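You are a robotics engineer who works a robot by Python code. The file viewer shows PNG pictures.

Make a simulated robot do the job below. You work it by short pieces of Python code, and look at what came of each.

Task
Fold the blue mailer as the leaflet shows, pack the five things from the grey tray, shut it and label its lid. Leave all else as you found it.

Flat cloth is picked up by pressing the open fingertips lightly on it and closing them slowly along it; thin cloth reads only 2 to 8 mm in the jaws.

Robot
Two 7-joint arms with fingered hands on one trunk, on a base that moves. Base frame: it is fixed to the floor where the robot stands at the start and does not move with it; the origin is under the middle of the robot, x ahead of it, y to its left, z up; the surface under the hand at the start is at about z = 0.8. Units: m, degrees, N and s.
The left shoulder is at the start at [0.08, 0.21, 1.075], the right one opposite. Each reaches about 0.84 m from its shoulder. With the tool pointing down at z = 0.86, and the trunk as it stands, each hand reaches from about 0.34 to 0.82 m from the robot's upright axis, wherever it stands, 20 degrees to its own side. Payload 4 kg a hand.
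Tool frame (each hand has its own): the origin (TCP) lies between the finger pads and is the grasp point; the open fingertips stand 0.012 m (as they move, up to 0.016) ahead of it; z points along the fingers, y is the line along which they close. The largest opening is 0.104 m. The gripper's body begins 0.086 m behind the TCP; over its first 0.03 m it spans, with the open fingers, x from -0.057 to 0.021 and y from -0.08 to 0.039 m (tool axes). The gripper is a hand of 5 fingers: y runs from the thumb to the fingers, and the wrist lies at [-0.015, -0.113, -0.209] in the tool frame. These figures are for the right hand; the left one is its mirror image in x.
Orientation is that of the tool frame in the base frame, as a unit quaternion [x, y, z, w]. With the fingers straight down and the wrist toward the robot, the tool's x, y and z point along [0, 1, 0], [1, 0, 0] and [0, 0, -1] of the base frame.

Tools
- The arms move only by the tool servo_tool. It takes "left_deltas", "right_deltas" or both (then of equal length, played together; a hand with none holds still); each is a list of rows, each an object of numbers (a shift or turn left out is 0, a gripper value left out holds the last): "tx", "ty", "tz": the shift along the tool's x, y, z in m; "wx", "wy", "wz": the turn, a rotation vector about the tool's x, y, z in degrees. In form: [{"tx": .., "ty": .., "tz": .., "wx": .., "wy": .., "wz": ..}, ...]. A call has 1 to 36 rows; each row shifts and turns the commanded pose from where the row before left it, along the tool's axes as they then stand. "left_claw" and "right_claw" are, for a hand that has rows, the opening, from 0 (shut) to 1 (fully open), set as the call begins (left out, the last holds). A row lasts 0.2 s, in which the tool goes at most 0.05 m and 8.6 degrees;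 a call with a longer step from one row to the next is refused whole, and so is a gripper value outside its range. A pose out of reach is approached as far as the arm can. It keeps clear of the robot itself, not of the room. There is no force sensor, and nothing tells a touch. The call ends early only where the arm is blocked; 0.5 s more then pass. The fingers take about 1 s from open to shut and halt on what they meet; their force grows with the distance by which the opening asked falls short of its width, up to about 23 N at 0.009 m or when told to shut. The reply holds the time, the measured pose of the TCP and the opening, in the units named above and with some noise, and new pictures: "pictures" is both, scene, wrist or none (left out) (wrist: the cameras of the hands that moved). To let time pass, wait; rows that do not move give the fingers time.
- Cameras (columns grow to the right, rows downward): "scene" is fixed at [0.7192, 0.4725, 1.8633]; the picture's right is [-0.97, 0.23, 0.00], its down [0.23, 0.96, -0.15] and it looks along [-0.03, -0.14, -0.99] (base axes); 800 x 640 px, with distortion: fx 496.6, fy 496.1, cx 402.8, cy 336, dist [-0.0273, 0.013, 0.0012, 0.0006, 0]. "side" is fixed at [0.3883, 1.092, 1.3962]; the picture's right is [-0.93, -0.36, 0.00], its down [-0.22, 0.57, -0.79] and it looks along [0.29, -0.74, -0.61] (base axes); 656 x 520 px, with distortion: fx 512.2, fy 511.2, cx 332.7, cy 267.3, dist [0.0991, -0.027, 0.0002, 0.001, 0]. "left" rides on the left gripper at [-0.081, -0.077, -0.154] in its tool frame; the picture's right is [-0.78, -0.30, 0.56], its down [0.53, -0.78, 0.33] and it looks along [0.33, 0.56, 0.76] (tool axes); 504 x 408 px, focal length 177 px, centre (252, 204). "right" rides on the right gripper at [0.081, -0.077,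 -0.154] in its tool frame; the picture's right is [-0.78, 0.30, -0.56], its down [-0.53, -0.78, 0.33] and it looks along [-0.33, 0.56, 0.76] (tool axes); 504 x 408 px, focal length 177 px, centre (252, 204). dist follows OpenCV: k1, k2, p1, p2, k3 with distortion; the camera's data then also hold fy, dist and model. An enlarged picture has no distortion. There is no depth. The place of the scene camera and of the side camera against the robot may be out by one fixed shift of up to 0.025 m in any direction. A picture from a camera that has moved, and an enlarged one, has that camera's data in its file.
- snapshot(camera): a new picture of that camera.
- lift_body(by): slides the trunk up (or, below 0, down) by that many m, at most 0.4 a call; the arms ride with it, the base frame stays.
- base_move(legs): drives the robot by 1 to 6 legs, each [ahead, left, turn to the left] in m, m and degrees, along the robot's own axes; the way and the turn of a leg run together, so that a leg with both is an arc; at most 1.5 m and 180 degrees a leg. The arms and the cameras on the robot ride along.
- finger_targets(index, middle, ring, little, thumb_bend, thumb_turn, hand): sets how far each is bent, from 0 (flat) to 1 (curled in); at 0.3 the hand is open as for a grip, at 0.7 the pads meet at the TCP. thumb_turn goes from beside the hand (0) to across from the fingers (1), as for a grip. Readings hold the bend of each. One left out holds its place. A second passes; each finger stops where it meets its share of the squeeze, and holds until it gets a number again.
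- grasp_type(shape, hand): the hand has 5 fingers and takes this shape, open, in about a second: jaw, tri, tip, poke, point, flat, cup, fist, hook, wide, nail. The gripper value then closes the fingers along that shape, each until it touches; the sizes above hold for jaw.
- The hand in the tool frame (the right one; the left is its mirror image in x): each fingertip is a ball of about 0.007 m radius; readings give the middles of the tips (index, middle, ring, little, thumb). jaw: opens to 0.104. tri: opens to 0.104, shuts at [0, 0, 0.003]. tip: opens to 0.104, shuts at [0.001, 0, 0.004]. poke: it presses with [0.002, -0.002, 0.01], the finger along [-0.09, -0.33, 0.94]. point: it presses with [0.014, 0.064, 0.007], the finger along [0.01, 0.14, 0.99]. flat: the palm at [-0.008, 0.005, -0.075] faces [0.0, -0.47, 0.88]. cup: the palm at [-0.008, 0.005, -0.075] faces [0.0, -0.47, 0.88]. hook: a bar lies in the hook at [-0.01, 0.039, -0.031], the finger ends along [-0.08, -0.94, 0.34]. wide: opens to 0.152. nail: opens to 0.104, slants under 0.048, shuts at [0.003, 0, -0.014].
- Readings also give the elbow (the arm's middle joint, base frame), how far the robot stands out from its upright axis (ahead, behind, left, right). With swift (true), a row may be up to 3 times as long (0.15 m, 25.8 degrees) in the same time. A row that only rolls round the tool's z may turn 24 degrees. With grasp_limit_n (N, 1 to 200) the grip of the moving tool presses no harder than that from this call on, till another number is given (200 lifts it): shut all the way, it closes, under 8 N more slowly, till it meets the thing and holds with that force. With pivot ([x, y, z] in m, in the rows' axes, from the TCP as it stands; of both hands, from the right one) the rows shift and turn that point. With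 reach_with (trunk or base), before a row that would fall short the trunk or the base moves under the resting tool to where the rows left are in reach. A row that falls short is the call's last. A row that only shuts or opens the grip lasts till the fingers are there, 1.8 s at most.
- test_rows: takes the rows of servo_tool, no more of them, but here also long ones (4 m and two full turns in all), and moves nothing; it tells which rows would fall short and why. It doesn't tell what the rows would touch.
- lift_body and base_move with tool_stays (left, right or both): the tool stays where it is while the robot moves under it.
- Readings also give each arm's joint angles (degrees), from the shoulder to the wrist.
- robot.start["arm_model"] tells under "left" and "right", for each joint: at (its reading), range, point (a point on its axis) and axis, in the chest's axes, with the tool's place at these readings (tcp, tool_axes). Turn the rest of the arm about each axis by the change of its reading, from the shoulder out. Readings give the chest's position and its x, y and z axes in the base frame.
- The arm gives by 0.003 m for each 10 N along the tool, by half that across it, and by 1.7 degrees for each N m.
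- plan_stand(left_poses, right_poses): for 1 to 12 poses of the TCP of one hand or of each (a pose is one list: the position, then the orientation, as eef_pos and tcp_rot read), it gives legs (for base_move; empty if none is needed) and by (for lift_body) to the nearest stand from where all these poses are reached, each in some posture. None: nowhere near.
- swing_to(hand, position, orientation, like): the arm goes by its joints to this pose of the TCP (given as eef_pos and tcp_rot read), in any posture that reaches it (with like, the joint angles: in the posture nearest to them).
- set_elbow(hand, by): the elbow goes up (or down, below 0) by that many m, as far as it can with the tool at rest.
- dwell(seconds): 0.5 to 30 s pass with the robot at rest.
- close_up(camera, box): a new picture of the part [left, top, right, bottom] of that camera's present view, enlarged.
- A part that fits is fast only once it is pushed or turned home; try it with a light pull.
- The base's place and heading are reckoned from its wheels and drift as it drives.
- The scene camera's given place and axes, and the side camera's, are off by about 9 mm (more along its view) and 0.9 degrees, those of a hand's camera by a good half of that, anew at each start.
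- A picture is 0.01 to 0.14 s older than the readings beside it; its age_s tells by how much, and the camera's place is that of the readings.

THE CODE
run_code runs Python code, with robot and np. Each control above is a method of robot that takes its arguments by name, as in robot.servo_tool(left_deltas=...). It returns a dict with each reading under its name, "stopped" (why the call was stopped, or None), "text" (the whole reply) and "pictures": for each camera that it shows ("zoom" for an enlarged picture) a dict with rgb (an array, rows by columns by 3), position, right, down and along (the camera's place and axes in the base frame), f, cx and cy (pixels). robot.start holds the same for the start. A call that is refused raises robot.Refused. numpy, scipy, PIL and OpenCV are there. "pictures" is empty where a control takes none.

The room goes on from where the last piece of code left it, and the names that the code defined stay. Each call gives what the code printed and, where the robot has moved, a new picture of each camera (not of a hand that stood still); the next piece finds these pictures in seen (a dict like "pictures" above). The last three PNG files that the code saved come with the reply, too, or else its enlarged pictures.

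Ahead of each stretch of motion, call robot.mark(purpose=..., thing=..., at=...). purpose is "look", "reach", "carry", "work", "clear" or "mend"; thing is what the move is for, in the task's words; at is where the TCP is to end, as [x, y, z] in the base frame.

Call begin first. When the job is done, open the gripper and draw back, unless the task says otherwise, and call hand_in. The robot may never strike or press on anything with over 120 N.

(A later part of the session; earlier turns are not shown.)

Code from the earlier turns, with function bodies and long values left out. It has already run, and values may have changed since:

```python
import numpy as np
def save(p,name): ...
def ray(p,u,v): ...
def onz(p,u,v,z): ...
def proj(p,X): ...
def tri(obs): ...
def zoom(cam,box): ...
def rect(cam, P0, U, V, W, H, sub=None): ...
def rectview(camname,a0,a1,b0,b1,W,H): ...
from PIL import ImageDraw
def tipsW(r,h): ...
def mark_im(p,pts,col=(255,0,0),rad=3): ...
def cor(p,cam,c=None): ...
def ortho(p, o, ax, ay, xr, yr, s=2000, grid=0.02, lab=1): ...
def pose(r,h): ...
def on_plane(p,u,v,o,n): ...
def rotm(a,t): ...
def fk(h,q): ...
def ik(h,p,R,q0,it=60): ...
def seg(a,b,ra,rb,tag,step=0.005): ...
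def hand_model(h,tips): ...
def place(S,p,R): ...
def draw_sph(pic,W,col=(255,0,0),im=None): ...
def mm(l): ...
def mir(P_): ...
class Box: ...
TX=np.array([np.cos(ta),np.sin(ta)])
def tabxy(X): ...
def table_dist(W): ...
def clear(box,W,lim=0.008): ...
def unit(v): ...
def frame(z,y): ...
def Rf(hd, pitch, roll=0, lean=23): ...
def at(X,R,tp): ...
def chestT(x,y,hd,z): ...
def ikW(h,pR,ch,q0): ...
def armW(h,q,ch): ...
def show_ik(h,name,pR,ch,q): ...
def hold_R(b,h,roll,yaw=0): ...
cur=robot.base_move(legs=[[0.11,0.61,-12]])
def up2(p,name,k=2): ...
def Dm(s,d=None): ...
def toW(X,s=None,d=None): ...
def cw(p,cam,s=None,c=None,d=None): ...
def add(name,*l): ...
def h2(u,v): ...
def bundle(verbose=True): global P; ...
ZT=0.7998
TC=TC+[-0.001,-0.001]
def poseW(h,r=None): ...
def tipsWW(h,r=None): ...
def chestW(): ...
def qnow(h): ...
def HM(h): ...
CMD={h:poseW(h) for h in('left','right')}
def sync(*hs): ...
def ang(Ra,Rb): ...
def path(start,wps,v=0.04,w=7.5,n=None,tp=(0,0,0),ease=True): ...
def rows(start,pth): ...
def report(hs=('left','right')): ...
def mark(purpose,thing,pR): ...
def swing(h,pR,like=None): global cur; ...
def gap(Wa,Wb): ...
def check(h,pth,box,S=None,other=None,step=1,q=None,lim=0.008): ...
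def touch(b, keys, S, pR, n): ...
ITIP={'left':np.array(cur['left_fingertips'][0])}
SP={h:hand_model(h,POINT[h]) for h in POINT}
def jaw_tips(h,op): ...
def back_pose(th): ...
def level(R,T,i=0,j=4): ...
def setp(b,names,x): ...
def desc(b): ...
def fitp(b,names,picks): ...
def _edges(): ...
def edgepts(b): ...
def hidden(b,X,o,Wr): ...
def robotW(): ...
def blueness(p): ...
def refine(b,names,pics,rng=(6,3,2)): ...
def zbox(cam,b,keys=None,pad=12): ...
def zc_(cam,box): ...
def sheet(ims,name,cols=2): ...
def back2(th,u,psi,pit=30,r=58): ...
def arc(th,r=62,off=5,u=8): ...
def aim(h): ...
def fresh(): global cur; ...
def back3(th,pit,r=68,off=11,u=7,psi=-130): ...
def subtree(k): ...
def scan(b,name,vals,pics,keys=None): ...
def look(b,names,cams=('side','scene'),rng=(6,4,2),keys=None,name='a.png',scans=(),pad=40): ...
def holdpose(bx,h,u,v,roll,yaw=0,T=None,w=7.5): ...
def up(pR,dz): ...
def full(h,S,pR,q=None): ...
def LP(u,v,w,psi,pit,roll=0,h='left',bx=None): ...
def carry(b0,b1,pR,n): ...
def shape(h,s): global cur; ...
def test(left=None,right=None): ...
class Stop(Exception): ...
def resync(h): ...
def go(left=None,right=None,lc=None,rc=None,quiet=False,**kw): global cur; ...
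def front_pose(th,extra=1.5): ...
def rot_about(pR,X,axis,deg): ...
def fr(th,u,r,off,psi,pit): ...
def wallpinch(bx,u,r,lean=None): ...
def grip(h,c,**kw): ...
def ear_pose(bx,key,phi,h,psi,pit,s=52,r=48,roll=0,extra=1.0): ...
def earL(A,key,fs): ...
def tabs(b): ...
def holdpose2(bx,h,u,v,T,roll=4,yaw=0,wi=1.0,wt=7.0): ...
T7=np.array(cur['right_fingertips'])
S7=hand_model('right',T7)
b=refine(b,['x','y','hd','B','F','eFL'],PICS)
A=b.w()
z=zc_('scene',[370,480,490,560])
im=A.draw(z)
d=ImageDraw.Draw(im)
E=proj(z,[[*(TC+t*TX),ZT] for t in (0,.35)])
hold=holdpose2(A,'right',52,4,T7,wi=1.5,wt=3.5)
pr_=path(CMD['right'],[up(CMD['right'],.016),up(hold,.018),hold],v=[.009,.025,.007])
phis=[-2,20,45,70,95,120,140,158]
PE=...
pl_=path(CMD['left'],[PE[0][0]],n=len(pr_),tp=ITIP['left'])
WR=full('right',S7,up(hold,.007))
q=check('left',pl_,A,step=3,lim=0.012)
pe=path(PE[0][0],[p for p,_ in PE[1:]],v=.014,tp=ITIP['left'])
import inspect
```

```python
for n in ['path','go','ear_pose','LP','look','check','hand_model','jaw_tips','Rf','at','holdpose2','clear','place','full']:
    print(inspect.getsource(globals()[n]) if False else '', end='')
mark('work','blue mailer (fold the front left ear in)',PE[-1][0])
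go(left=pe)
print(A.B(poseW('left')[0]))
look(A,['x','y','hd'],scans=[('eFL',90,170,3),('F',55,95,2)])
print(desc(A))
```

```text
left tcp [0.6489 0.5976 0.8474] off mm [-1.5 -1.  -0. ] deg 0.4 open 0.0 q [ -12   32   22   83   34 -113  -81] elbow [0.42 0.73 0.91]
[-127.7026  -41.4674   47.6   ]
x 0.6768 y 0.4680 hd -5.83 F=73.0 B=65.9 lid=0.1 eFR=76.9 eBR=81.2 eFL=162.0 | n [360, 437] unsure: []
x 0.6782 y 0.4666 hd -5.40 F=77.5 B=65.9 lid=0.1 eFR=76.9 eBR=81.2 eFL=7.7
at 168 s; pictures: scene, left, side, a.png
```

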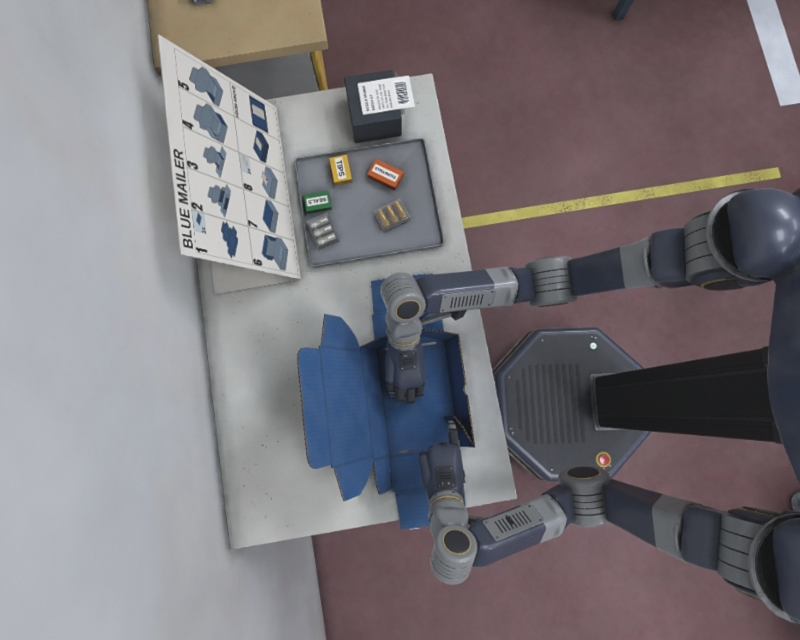

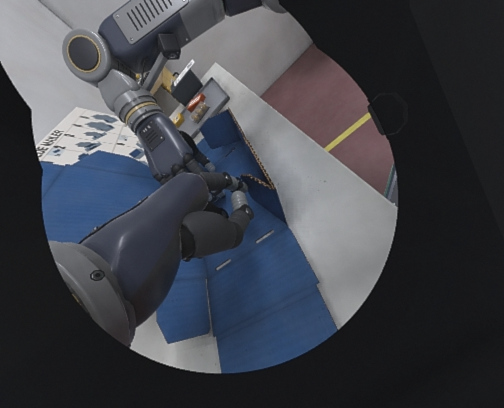

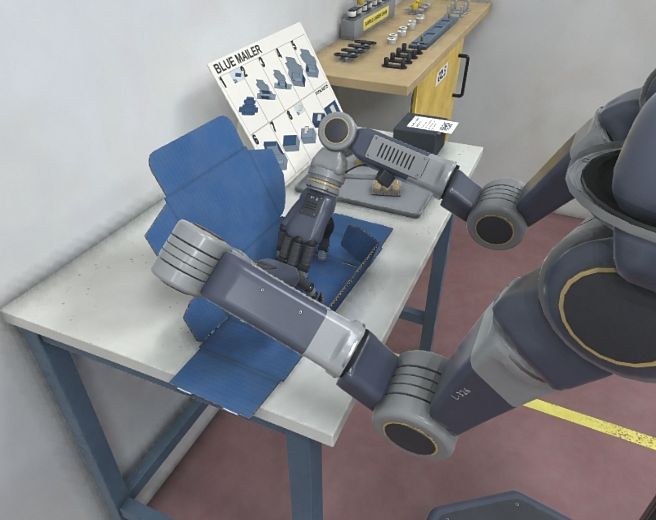

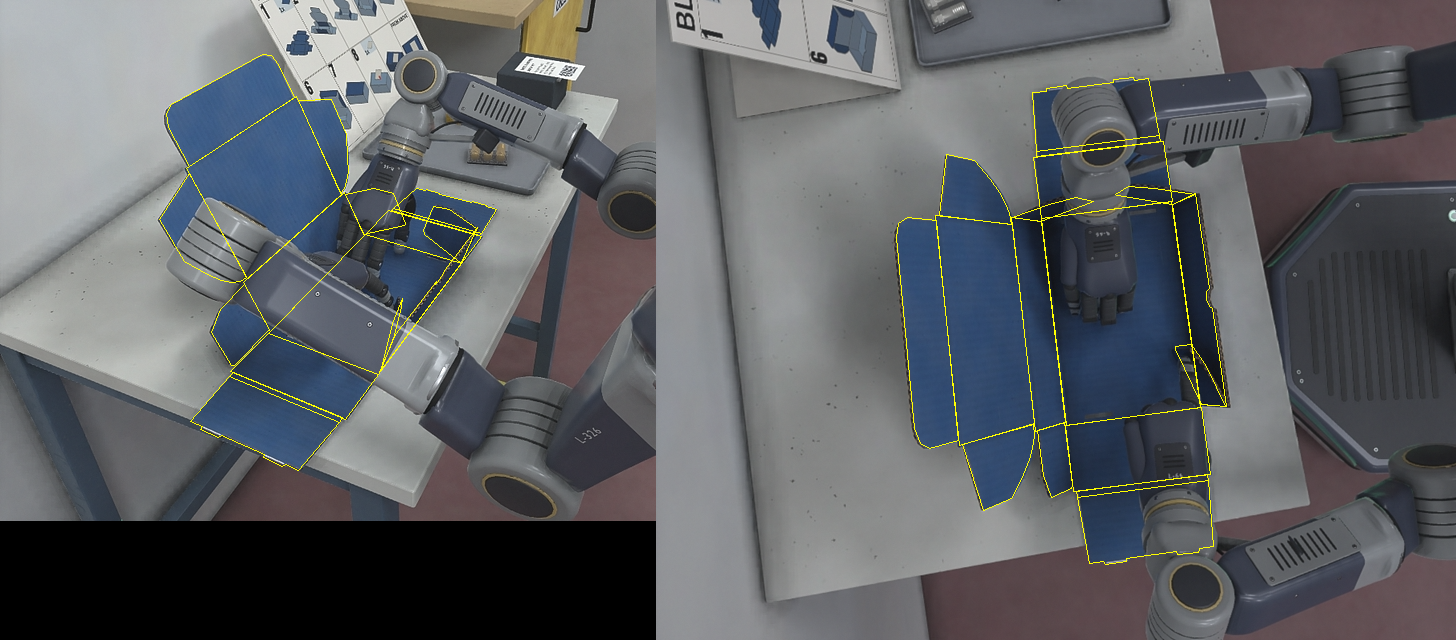

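```python
b=look(A,['x','y','hd'],scans=[('eFL',110,170,2),('F',55,95,2)])
print(b, type(b))
p1=zc_('scene',[420,380,520,470]); p2=zoom('left',[190,130,310,250])
sheet([p1['rgb'],p2['rgb']],'b.png')
print([ (np.round(A.B(p[0]),1)) for p in PE])
```

```text
x 0.6768 y 0.4681 hd -5.83 F=73.0 B=65.9 lid=0.1 eFR=76.9 eBR=81.2 eFL=162.0 | n [365, 434] unsure: []
<Box object at 0x7f19e76504b0> <class 'Box'>
Traceback (most recent call last):
  File "code83", line 5, in <module>
    print([ (np.round(A.B(p[0]),1)) for p in PE])
                      ~~~^^^^^^
  File "code14", line 30, in B
    def B(s,X): return (np.array(X)-s.o)@s.R*1000
                        ~~~~~~~~^^^
ValueError: setting an array element with a sequence. The requested array has an inhomogeneous shape after 2 dimensions. The detected shape was (2, 3) + inhomogeneous part.
at 168 s; pictures: a.png, b.png
```

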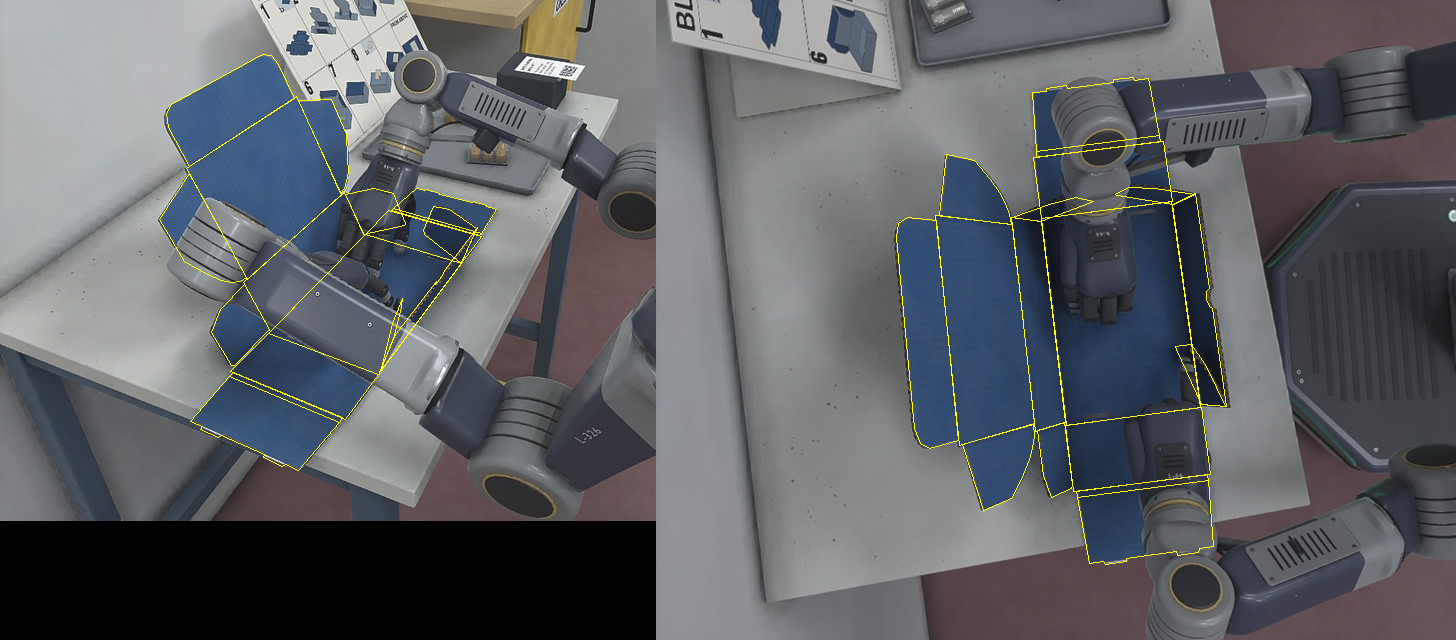

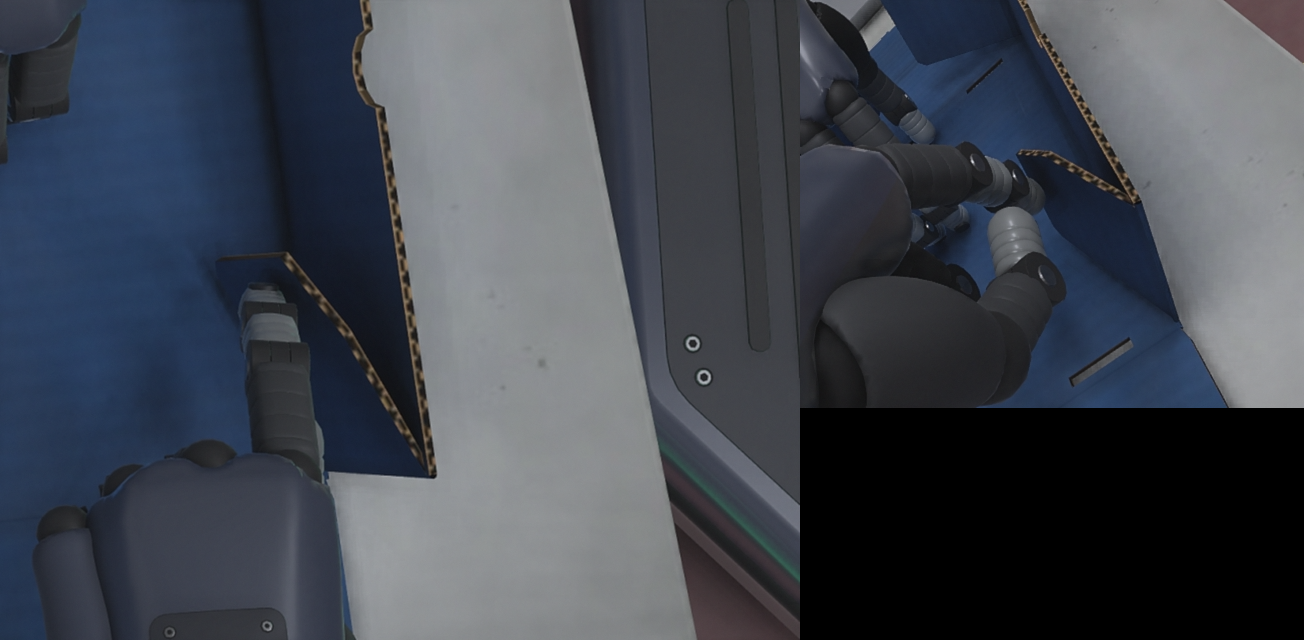

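```python
A=b
def tipB(pR,h='left',bx=None): return np.round((bx or A).B(pR[0]+pR[1]@ITIP[h]),1)
def psipit(R,bx=None):
    e=R@rotm(np.array([1.,0,0]),np.radians(-23))[:,2]
    return round(np.degrees(np.arctan2(e[1],e[0]))-(bx or A).hd,1), round(np.degrees(np.arcsin(-e[2])),1)
for p,bb in PE: print(bb.desc() if False else '', tipB(p), psipit(p[1]), {k:round(v,1) for k,v in bb.a.items() if k in('F','eFL')} if hasattr(bb,'a') else vars(bb).keys())
import linecache
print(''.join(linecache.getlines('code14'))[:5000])
```

```text
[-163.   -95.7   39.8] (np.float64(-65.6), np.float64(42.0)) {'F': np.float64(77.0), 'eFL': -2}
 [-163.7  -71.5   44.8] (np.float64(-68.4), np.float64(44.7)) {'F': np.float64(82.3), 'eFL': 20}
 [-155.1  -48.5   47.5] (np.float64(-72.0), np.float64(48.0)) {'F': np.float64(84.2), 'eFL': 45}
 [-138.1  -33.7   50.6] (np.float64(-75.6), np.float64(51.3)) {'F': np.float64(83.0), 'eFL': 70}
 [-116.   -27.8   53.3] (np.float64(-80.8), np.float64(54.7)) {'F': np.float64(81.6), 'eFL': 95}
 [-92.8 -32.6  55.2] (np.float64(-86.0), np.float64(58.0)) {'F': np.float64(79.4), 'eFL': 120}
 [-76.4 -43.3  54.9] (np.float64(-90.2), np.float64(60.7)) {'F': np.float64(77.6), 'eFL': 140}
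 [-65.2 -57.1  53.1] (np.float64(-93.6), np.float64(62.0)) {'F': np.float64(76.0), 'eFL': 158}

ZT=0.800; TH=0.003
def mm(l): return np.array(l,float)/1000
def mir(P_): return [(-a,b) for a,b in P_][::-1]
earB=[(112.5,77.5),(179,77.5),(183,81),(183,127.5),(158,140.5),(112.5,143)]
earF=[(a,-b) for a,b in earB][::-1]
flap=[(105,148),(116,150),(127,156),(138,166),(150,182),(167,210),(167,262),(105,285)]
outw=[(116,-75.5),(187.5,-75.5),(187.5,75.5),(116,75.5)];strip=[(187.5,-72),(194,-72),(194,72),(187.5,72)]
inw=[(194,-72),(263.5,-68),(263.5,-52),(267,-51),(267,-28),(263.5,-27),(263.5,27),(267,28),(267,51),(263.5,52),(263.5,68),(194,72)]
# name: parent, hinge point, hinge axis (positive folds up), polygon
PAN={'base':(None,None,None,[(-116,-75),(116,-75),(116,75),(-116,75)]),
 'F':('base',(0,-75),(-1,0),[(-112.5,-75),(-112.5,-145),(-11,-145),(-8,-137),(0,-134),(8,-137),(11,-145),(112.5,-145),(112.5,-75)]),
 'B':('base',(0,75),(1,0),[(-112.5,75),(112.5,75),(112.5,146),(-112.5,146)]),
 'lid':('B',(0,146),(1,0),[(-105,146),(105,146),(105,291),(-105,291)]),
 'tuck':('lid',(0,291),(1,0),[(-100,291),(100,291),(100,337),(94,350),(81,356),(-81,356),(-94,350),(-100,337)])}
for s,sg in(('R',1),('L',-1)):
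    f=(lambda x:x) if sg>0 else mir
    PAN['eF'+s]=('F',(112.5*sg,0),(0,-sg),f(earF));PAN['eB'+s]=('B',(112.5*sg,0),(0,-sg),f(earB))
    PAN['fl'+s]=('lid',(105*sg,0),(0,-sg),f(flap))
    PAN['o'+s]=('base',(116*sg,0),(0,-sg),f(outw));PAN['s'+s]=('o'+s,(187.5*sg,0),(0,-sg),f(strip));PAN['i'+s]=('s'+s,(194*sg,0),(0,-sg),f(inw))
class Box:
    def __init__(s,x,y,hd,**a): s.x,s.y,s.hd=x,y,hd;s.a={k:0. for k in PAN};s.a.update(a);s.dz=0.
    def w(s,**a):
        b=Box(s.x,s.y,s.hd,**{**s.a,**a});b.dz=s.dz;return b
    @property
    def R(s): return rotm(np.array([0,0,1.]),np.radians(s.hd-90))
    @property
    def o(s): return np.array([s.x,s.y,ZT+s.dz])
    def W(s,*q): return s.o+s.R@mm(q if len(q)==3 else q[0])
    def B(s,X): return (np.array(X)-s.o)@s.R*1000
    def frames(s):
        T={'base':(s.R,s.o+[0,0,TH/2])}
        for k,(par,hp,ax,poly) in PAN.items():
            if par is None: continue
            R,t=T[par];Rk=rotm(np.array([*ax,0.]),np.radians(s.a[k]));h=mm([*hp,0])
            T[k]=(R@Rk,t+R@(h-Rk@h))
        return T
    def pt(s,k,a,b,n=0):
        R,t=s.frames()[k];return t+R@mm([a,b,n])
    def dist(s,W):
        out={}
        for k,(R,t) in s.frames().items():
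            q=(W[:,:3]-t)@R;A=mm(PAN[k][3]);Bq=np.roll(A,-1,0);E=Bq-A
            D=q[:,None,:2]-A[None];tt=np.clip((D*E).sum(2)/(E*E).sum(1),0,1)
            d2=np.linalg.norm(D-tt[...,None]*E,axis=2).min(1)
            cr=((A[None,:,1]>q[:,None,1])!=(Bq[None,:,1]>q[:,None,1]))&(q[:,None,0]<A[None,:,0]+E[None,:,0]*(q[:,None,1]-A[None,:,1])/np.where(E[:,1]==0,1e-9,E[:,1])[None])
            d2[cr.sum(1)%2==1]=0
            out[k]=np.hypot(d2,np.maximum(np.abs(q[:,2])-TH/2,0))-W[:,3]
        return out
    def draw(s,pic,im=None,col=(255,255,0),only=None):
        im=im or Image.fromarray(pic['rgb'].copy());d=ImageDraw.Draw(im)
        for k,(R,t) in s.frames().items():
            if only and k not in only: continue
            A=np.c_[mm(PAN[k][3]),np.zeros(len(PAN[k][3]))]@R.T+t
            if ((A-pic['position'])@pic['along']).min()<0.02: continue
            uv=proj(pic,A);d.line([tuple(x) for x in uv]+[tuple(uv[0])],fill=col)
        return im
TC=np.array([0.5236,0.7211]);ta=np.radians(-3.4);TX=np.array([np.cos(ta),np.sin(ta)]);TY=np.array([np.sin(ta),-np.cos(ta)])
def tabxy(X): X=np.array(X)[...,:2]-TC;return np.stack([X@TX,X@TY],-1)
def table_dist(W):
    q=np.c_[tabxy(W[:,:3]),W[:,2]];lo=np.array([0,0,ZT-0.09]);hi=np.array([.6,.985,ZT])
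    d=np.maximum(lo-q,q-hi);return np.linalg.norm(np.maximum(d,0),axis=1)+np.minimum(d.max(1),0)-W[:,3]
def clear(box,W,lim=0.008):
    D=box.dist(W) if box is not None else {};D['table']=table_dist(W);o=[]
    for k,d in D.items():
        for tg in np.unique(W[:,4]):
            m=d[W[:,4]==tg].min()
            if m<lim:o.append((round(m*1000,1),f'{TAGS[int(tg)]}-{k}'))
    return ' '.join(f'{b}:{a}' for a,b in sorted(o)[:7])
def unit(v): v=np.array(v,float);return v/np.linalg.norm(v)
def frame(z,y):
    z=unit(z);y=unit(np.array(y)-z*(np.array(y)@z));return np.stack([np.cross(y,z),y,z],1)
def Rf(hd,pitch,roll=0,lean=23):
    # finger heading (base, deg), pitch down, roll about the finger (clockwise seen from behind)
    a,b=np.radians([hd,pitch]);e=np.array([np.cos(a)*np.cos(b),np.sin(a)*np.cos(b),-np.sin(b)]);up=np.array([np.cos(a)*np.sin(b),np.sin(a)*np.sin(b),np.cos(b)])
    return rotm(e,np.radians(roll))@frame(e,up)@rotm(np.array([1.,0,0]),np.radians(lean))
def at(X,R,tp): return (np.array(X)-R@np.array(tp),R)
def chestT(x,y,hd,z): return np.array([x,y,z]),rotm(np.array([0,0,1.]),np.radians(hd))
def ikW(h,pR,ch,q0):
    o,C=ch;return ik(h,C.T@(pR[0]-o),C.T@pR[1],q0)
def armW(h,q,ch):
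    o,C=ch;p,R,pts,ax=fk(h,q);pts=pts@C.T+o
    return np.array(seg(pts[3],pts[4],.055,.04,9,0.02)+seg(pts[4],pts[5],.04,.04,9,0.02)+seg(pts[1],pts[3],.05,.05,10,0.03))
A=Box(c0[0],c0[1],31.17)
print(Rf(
at 168 s; pictures: none, as the robot has not moved
```

```python
OR=full('right',HM('right'),poseW('right'))
A1=A.w(eFL=90,F=74)
rel=[ear_pose(A.w(F=F_),'eFL',ph,'left',ps,pt,s=52,r=48,extra=0)[0] for ph,F_,ps,pt in[(130,73,-86,58),(100,74,-76,53),(70,74,-66,48)]]
print([tipB(p) for p in rel])
w1=rel+[LP(-146,-68,52,-54,45),LP(-132,-102,52,-44,43),LP(-104,-105,52,-40,42),LP(-102,-81,52,-40,42)]
p1=path(CMD['left'],w1,v=[.03,.03,.03,.04,.04,.03,.015],tp=ITIP['left'])
print(len(p1))
bl=[A.w(eFL=158-20*i) if i<3 else A1 for i in range(len(p1))];bl[-1]=A1.w(F=91)
q=check('left',p1,bl,SP['left'],OR)
print([tipB(p) for p in p1])
print('--- back ear')
A2=A1.w(F=82)
for seq in ([(-3,66,-72,45),(20,75,-70,47),(45,78,-66,50),(70,78,-60,53),(95,77,-52,56),(120,72,-42,60),(140,68,-32,62),(158,66,-26,63)],):
    PB=[ear_pose(A2.w(B=B_),'eBL',ph,'left',ps,pt,s=54,r=44,extra=1.0) for ph,B_,ps,pt in seq]
    check('left',[p for p,_ in PB],[b_ for _,b_ in PB],SP['left'],OR,q=q)
    print([tipB(p) for p,_ in PB])
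print('--- wall pull')
for ps,pt in[(-75,35),(-80,30),(-70,40),(-85,35)]:
    for B_,v_,w_ in[(66,107,40),(80,93,43),(91,83,44)]:
        check('left',[LP(-104,v_,w_,ps,pt)],A2.w(B=B_,eBL=90),SP['left'],OR,q=q)
```

```text
[array([-85.7, -45.6,  60.7]), array([-112. ,  -37.6,   62.2]), array([-138.5,  -44.1,   60.3])]
11
0 [  -9   32   22   84   36 -113  -80]   (78, 'itip', 'index')
1 [  -7   29   23   87   39 -110  -77]   (89, 'itip', 'middle')
2 [  -4   25   25   90   43 -107  -76]   (101, 'itip', 'middle')
3 [  -3   19   27   94   47 -104  -74]  itip-eFL:5.9 (119, 'itip', 'middle')
4 [ -2  12  29  99  51 -99 -72]   (133, 'itip', 'middle')
5 [ -4   3  31 105  55 -90 -69]   (144, 'itip', 'middle')
6 [ -7 -10  29 114  59 -77 -64]   (152, 'itip', 'index')
7 [ -8 -23  22 121  58 -60 -59]   (152, 'itip', 'index')
8 [ -9 -27  12 123  50 -49 -52]  itip-F:5.9 (133, 'itip', 'index')
9 [ -9 -24  12 121  49 -50 -51]  itip-F:-5.6 index-F:-2.6 index-eFL:-0.5 itip-eFL:-0.5 (124, 'itip', 'index')
10 [ -9 -22  13 120  48 -51 -50]  itip-F:-1.8 itip-eFL:4.0 index-F:5.1 index-eFL:6.7 (117, 'itip', 'index')
[array([-74. , -51.6,  57.3]), array([-91.3, -43.2,  61.2]), array([-108.3,  -37.5,   62.1]), array([-127.1,  -40.2,   61.6]), array([-140.4,  -45.8,   59.5]), array([-145.8,  -59.8,   53.3]), array([-142.7,  -81.6,   52. ]), array([-129.4, -102.9,   52. ]), array([-103.2, -104.7,   52. ]), array([-101.2,  -92.7,   52. ]), array([-102.,  -81.,   52.])]
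--- back ear
0 [ 12  48  25  40  41 -91 -95]  index-eBL:0.9 itip-eBL:3.4 (167, 'itip', 'ring')
1 [  9  40  25  58  42 -97 -88]  index-eBL:1.0 itip-eBL:1.0 (157, 'itip', 'ring')
2 [  5  32  24  74  42 -97 -79]  itip-eBL:1.0 index-eBL:1.5 (141, 'itip', 'middle')
3 [  0  26  23  86  40 -94 -68]  itip-eBL:1.0 index-eBL:4.3 (121, 'itip', 'middle')
4 [ -6  20  21  95  34 -88 -55]  itip-eBL:1.0 index-eBL:6.3 (98, 'itip', 'middle')
5 [-13  19  17 100  22 -84 -37]  itip-eBL:1.0 index-eBL:7.9 (76, 'itip', 'middle')
6 [-18  20  15 100  11 -81 -22]  itip-eBL:1.0 (62, 'itip', 'ring')
7 [-22  21  13  98   4 -79 -13]  itip-eBL:1.0 (56, 'itip', 'ring')
[array([-165.3,  114.6,   32. ]), array([-167.8,   80.6,   45.5]), array([-157.5,   53.5,   51.1]), array([-140.1,   37.8,   54.4]), array([-117.5,   31.7,   56.7]), array([-93.9,  39.5,  59.3]), array([-77.4,  52.4,  58.1]), array([-66.1,  66.2,  53.6])]
--- wall pull
0 [  8  46  24  37  52 -88 -99]  index-B:-2.2 itip-B:-2.2 index-eBL:-1.4 itip-eBL:-1.3 index-flL:4.7 (110, 'itip', 'little')
0 [  6  43  25  43  52 -90 -97]  index-B:-2.8 itip-B:-2.8 index-eBL:-1.9 itip-eBL:-1.9 index-flL:4.8 (102, 'itip', 'ring')
0 [  5  40  26  47  52 -91 -96]  index-B:-2.5 itip-B:-2.5 index-eBL:-1.6 itip-eBL:-1.6 index-flL:4.7 (98, 'itip', 'ring')
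0 [  13   54   23   17   53  -89 -110]  index-B:-0.7 itip-B:-0.7 index-eBL:0.1 itip-eBL:0.1 index-flL:7.3 (110, 'itip', 'little')
0 [  11   49   24   27   54  -92 -107]  itip-B:-1.5 index-B:-1.4 index-eBL:-0.7 itip-eBL:-0.7 (102, 'itip', 'ring')
0 [   9   46   25   32   54  -93 -105]  itip-B:-1.8 index-B:-1.3 index-eBL:-0.5 itip-eBL:-0.5 (98, 'itip', 'ring')
0 [  4  41  24  50  49 -86 -90]  index-B:-3.6 itip-B:-3.6 index-eBL:-3.5 itip-eBL:-2.3 index-flL:2.6 (110, 'itip', 'little')
0 [  3  38  25  55  49 -88 -88]  index-B:-4.0 itip-B:-4.0 index-eBL:-3.3 itip-eBL:-2.8 index-flL:1.5 (102, 'itip', 'ring')
0 [  2  36  25  58  49 -89 -88]  index-B:-3.6 itip-B:-3.6 index-eBL:-2.4 itip-eBL:-2.3 index-flL:0.7 (98, 'itip', 'ring')
0 [  14   62   19    6   50  -88 -113]  index-B:-0.5 itip-B:-0.5 index-eBL:0.6 itip-eBL:0.6 index-flL:3.2 (110, 'itip', 'little')
0 [  12   55   22   20   49  -92 -108]  index-B:-0.9 itip-B:-0.9 index-eBL:0.1 itip-eBL:0.1 index-flL:4.8 (102, 'itip', 'ring')
0 [  10   52   22   27   49  -95 -105]  itip-B:-0.9 index-B:-0.6 index-eBL:0.4 itip-eBL:0.4 index-flL:6.4 (98, 'itip', 'ring')
at 168 s; pictures: none, as the robot has not moved
```

```python
w1=rel+[LP(-146,-70,54,-58,46),LP(-130,-103,53,-52,44),LP(-102,-104,52,-50,44),LP(-99,-80.5,52,-50,44)]
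p1=path(CMD['left'],w1,v=[.03,.03,.03,.04,.04,.03,.015],tp=ITIP['left'])
bl=[A.w(eFL=158-20*i) if i<3 else A1 for i in range(len(p1))];bl[-1]=A1.w(F=91)
q=check('left',p1,bl,SP['left'],OR)
print(test(left=p1))
w2=[LP(-104,-100,54,-51,44),LP(-140,-98,66,-56,44),LP(-172,-20,76,-64,45),LP(-180,80,74,-70,45),LP(-177,118,54,-72,45),at(PB[0][0][0]+PB[0][0][1]@ITIP['left']+A.R@mm([-2,3,2]),PB[0][0][1],ITIP['left'])]
p2=path(p1[-1],w2,v=[.025,.04,.045,.045,.035,.02],tp=ITIP['left'])
q=check('left',p2,A2,SP['left'],OR,q=q)
print(test(left=p1+p2))
```

```text
0 [  -9   31   22   84   36 -112  -80]   (78, 'itip', 'index')
1 [  -7   29   23   87   39 -110  -77]   (89, 'itip', 'middle')
2 [  -4   25   25   90   43 -107  -76]   (101, 'itip', 'middle')
3 [  -3   19   27   94   47 -104  -74]  itip-eFL:5.7 (119, 'itip', 'middle')
4 [ -2  12  30  99  51 -99 -72]   (135, 'itip', 'middle')
5 [ -5  -1  31 108  57 -89 -69]   (151, 'itip', 'index')
6 [ -8 -15  27 116  60 -74 -64]   (152, 'itip', 'index')
7 [-11 -18  21 119  56 -66 -59]  itip-F:5.0 index-F:6.4 (131, 'itip', 'index')
8 [-11 -15  21 117  54 -66 -58]  itip-F:-6.4 index-F:-5.1 index-eFL:-1.4 itip-eFL:-1.3 (121, 'itip', 'index')
9 [-11 -12  22 115  54 -68 -58]  itip-F:-2.3 index-F:3.0 itip-eFL:4.8 index-eFL:5.3 (114, 'itip', 'index')
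every row is in reach
True
0 [-11 -15  22 117  55 -67 -59]  itip-F:4.9 (125, 'itip', 'index')
1 [ -9 -11  31 115  60 -80 -65]   (151, 'itip', 'index')
2 [ -8   0  37 110  59 -94 -69]   (163, 'itip', 'index')
3 [  -4   14   39   99   52 -103  -74]   (159, 'itip', 'middle')
4 [   0   25   35   88   47 -105  -78]   (155, 'itip', 'middle')
5 [   5   33   32   75   44 -104  -82]   (159, 'itip', 'middle')
6 [   9   41   28   62   42 -101  -86]   (168, 'itip', 'ring')
7 [ 12  49  25  45  40 -96 -92]   (178, 'itip', 'ring')
8 [ 13  50  24  40  41 -92 -95]   (174, 'itip', 'ring')
9 [ 13  49  23  39  41 -91 -95]  index-eBL:7.0 (170, 'itip', 'ring')
every row is in reach
True
at 168 s; pictures: scene, side
```

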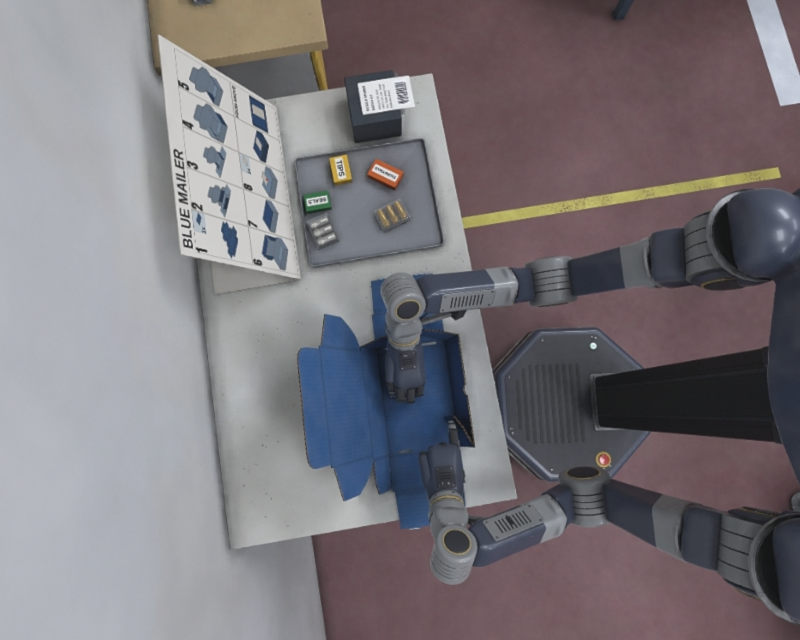

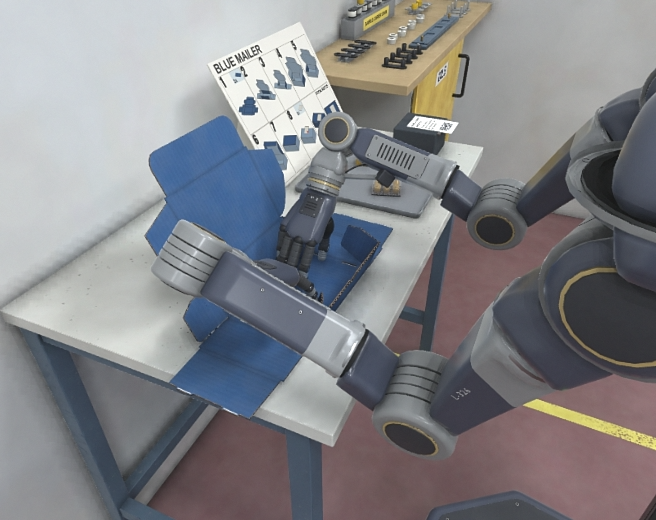

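```python
p1=path(CMD['left'],w1,v=[.025,.025,.025,.035,.035,.025,.011],tp=ITIP['left'])
mark('work','blue mailer (let the ear go, stand the front wall up)',p1[-1])
go(left=p1)
print(tipB(poseW('left')))
b=look(A.w(eFL=90,F=90),['x','y','hd'],scans=[('F',70,100,2),('eFL',60,120,2)])
```

```text
left tcp [0.5856 0.6307 0.8262] off mm [ 0.1  0.2 -0.9] deg 0.7 open 0.0 q [-17 -13  27 115  55 -67 -57] elbow [0.22 0.82 0.89]
[-99.  -80.9  51.3]
x 0.6766 y 0.4679 hd -5.81 F=92.0 B=65.9 lid=0.1 eFR=76.9 eBR=81.2 eFL=76.0 | n [444, 504] unsure: []
at 171 s; pictures: scene, left, side, a.png
```

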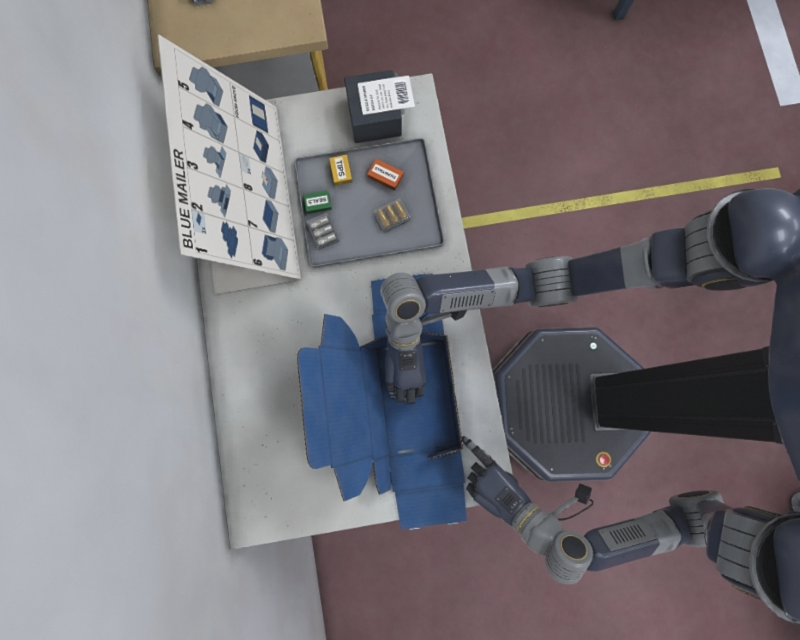

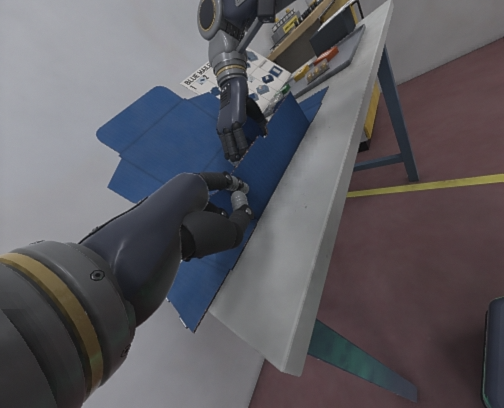

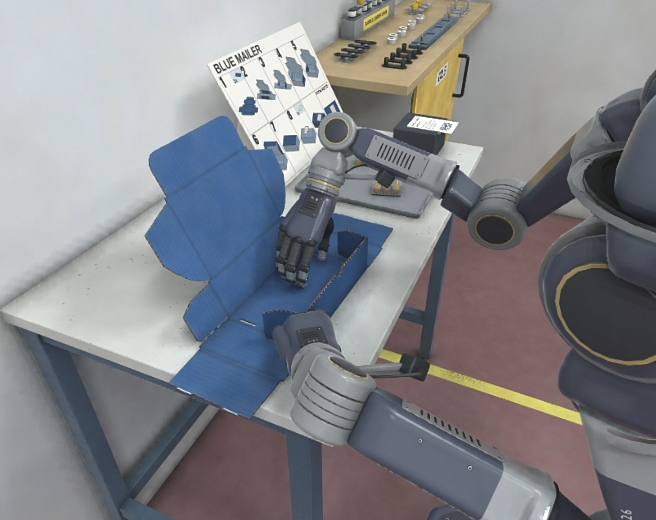

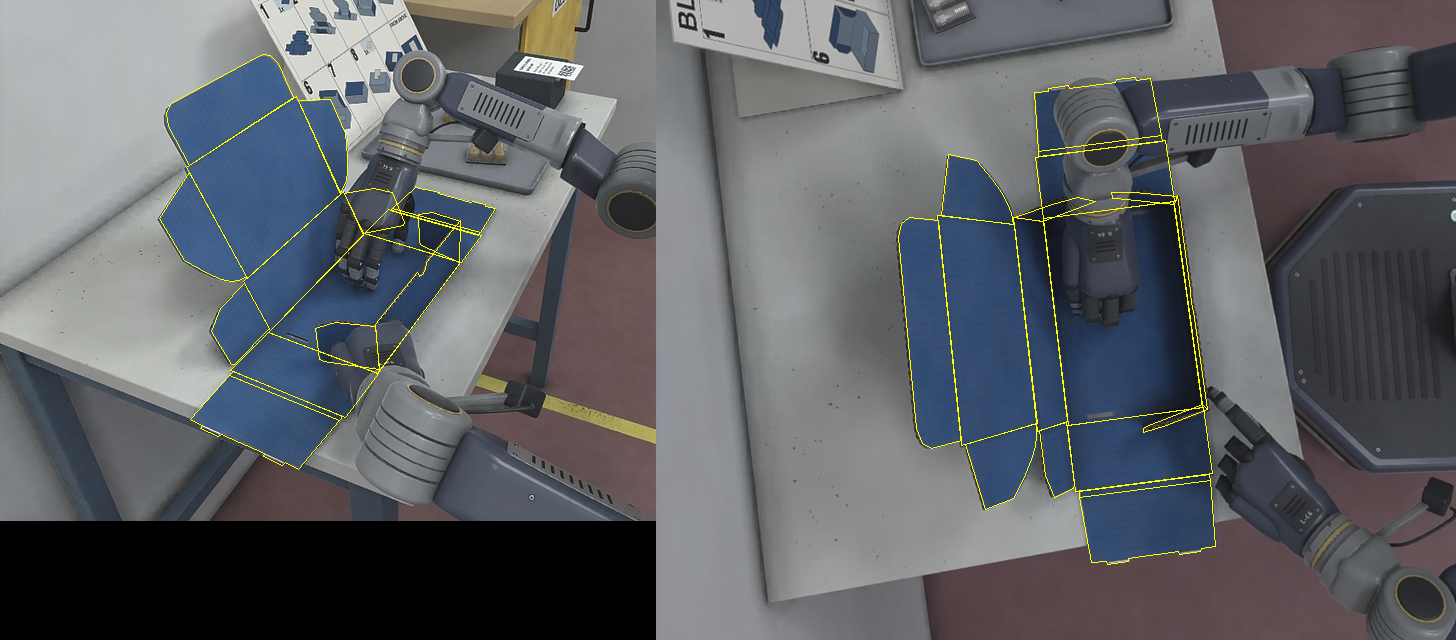

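```python
A=b.w(F=82);A2=A
seq=[(-3,66,-72,45),(20,74,-70,47),(45,77,-66,50),(70,77,-60,53),(95,76,-52,56),(120,71,-42,60),(140,66,-32,62),(163,63,-26,63)]
PB=[ear_pose(A2.w(B=B_),'eBL',ph,'left',ps,pt,s=53,r=42,extra=1.0) for ph,B_,ps,pt in seq]
w2=[LP(-104,-100,54,-51,44),LP(-146,-98,68,-56,44),LP(-178,-20,78,-64,45),LP(-182,80,74,-70,45),LP(-177,118,54,-72,45),at(PB[0][0][0]+PB[0][0][1]@ITIP['left']+A.R@mm([-2,3,2]),PB[0][0][1],ITIP['left'])]
p2=path(CMD['left'],w2,v=[.015,.04,.045,.045,.035,.02],tp=ITIP['left'])
q=check('left',p2,A2,SP['left'],OR)
check('left',[p for p,_ in PB],[b_ for _,b_ in PB],SP['left'],OR,q=q)
print([tipB(p) for p,_ in PB])
pb=path(p2[-1],[p for p,_ in PB[1:]],v=.022,tp=ITIP['left'])
if test(left=p2+pb):
    mark('reach','blue mailer (back left ear)',p2[-1]);go(left=p2)
    b=look(A,['x','y','hd'],scans=[('F',70,100,2),('eFL',60,120,2),('B',56,80,2)])
    p_=zoom('left',[170,110,330,270]);p3=zc_('side',[160,280,260,360]);sheet([p_['rgb'],p3['rgb']],'b.png')
```

```text
0 [-17 -15  26 116  55 -66 -57]  itip-F:-0.0 index-F:3.2 index-eFL:5.7 itip-eFL:5.7 (121, 'itip', 'index')
1 [-17 -16  28 117  57 -68 -59]   (132, 'itip', 'index')
2 [-15  -8  40 114  62 -85 -66]   (163, 'itip', 'index')
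3 [-13   5  46 107  57 -98 -71]   (168, 'itip', 'middle')
4 [  -8   19   45   96   48 -107  -77]   (164, 'itip', 'middle')
5 [  -2   28   41   85   43 -107  -81]   (161, 'itip', 'middle')
6 [   3   36   36   73   40 -105  -85]   (164, 'itip', 'middle')
7 [   7   43   32   59   38 -102  -89]   (171, 'itip', 'ring')
8 [ 11  50  29  43  37 -95 -94]   (178, 'itip', 'ring')
9 [ 11  50  29  39  37 -93 -96]   (173, 'itip', 'ring')
10 [ 11  50  28  38  38 -91 -97]  index-eBL:7.1 (170, 'itip', 'ring')
0 [ 11  49  27  39  39 -91 -96]  index-eBL:0.8 itip-eBL:5.2 (167, 'itip', 'ring')
1 [  7  40  27  58  40 -97 -89]  index-eBL:0.9 itip-eBL:1.6 (157, 'itip', 'ring')
2 [  3  33  27  73  40 -97 -80]  itip-eBL:1.0 index-eBL:1.3 (140, 'itip', 'middle')
3 [ -2  26  26  85  38 -94 -69]  itip-eBL:1.0 index-eBL:4.2 (120, 'itip', 'middle')
4 [ -9  21  24  95  33 -89 -56]  itip-eBL:1.0 index-eBL:6.3 (98, 'itip', 'middle')
5 [-15  20  21  99  22 -84 -39]  itip-eBL:1.0 (76, 'itip', 'middle')
6 [-21  20  18 100  10 -81 -23]  itip-eBL:1.0 (63, 'itip', 'ring')
7 [-24  22  17  96   3 -78 -14]  itip-eBL:1.0 (56, 'itip', 'ring')
[array([-164.2,  115.4,   29.5]), array([-167.1,   81.9,   43.2]), array([-156.8,   54.6,   49.3]), array([-139.7,   39.2,   52.9]), array([-117.5,   33.1,   55.2]), array([-94.4,  40.7,  57.7]), array([-78.1,  54.2,  56.7]), array([-64.7,  72. ,  50.2])]
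every row is in reach
left tcp [0.8126 0.6803 0.8078] off mm [ 0.4 -1.2  0.2] deg 0.3 open 0.096 q [  9  50  33  39  34 -92 -98] elbow [0.51 0.77 0.97]
x 0.6766 y 0.4679 hd -5.75 F=84.0 B=66.0 lid=0.1 eFR=76.9 eBR=81.2 eFL=76.0 | n [380, 519] unsure: []
at 174 s; pictures: scene, left, side, a.png, b.png
```

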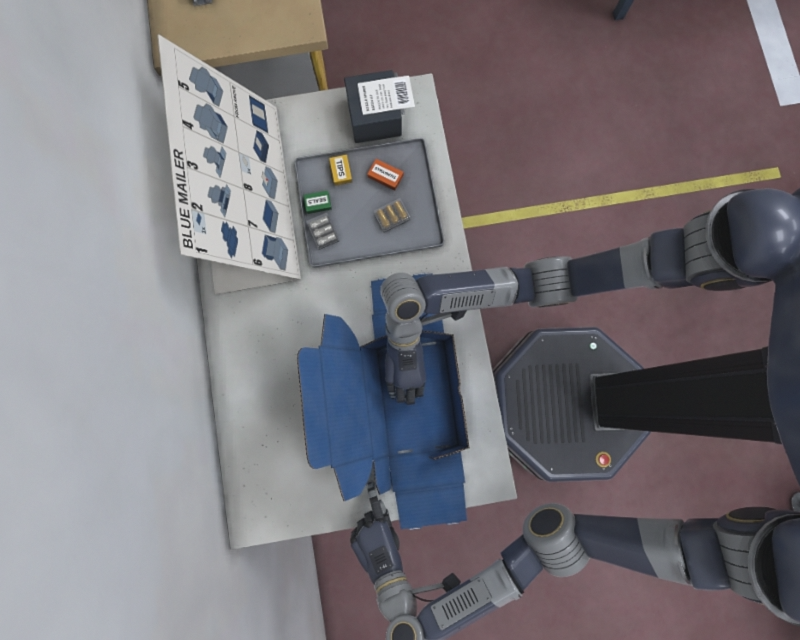

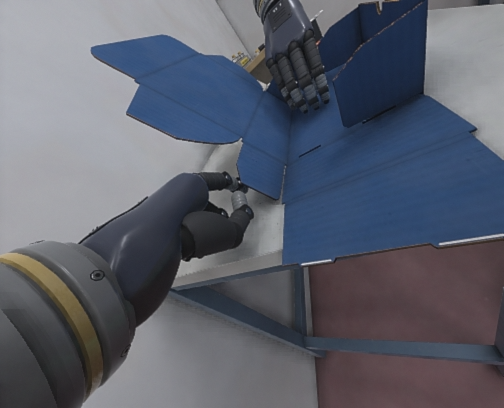

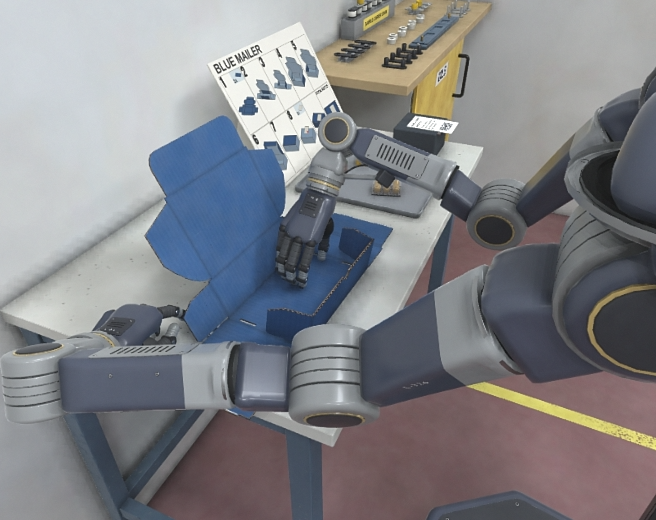

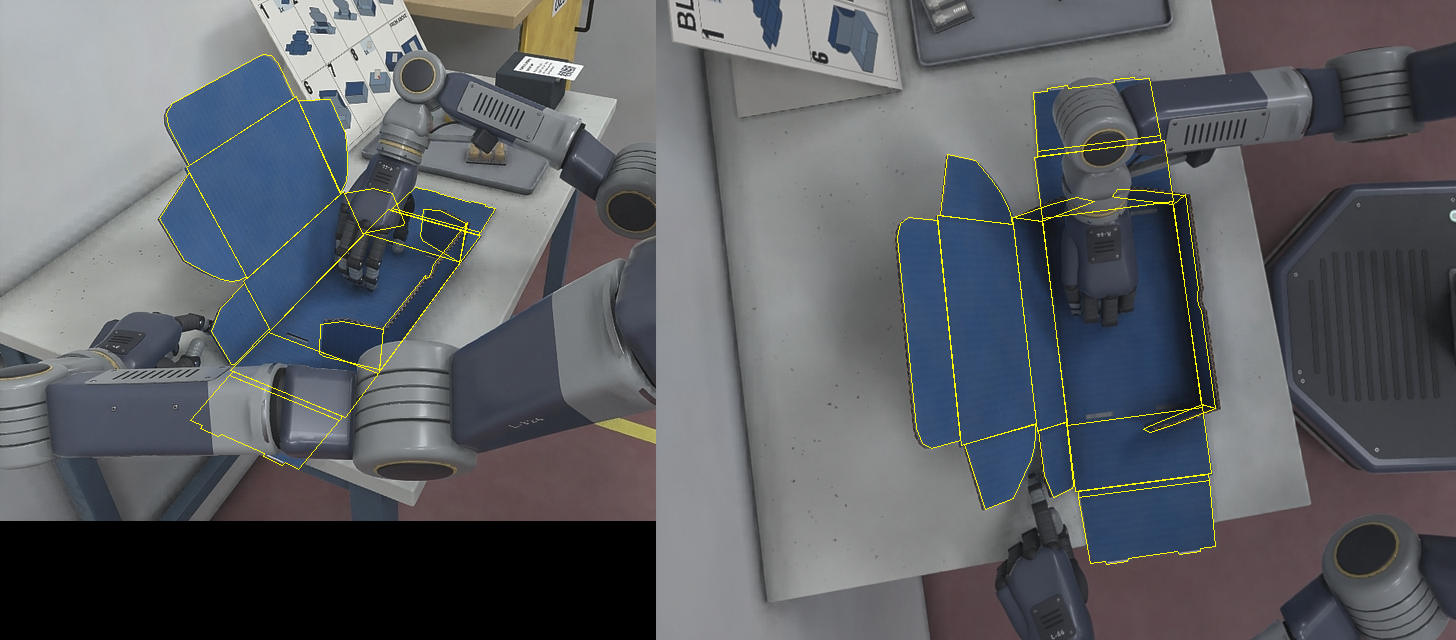

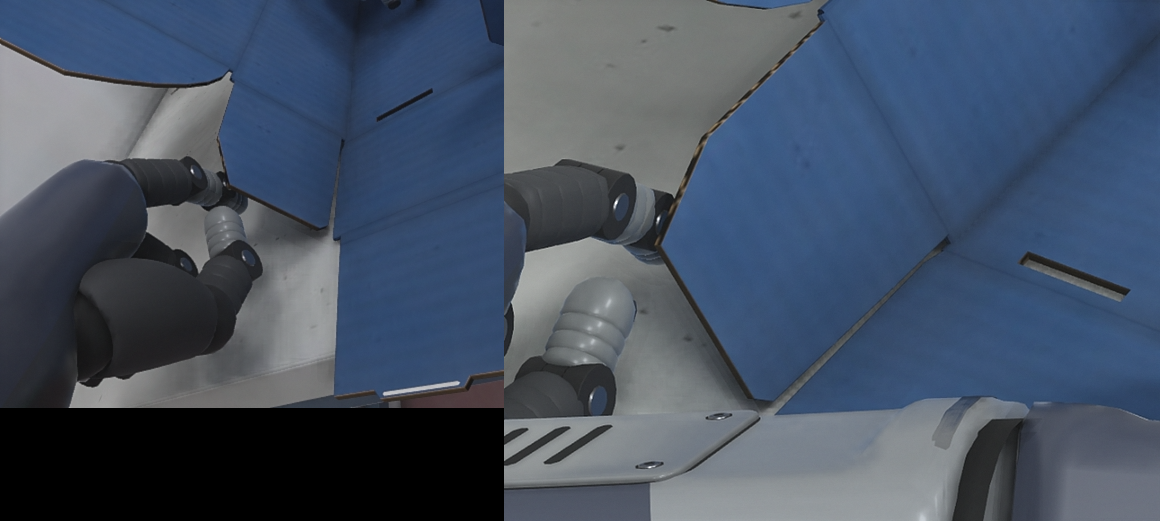

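```python
print(np.round(np.array(cur['left_fingertips'])*1000))
A=b
mark('work','blue mailer (fold the back left ear in)',pb[-1])
go(left=pb+[pb[-1]]*6)
print(tipB(poseW('left')))
b=look(A.w(eBL=160,B=63),['x','y','hd'],scans=[('B',50,80,2),('eBL',120,176,2)])
p_=zoom('left',[170,110,330,270]);p3=zc_('scene',[340,380,440,470]);sheet([p_['rgb'],p3['rgb']],'b.png')
```

```text
[[-14.  61.   0.]
 [ 10.  -7. -58.]
 [ 25.  -9. -63.]
 [ 37. -10. -67.]
 [-18.  32. -27.]]
left tcp [0.708  0.5712 0.8444] off mm [-0.4  1.4 -1.2] deg 0.6 open 0.096 q [-34  24  29  97   1 -78 -18] elbow [0.36 0.71 0.89]
[-65.6  71.3  49.4]
x 0.6770 y 0.4681 hd -5.76 F=84.0 B=62.0 lid=0.1 eFR=76.9 eBR=81.2 eFL=76.0 eBL=158.0 | n [383, 489] unsure: []
at 179 s; pictures: scene, left, side, a.png, b.png
```

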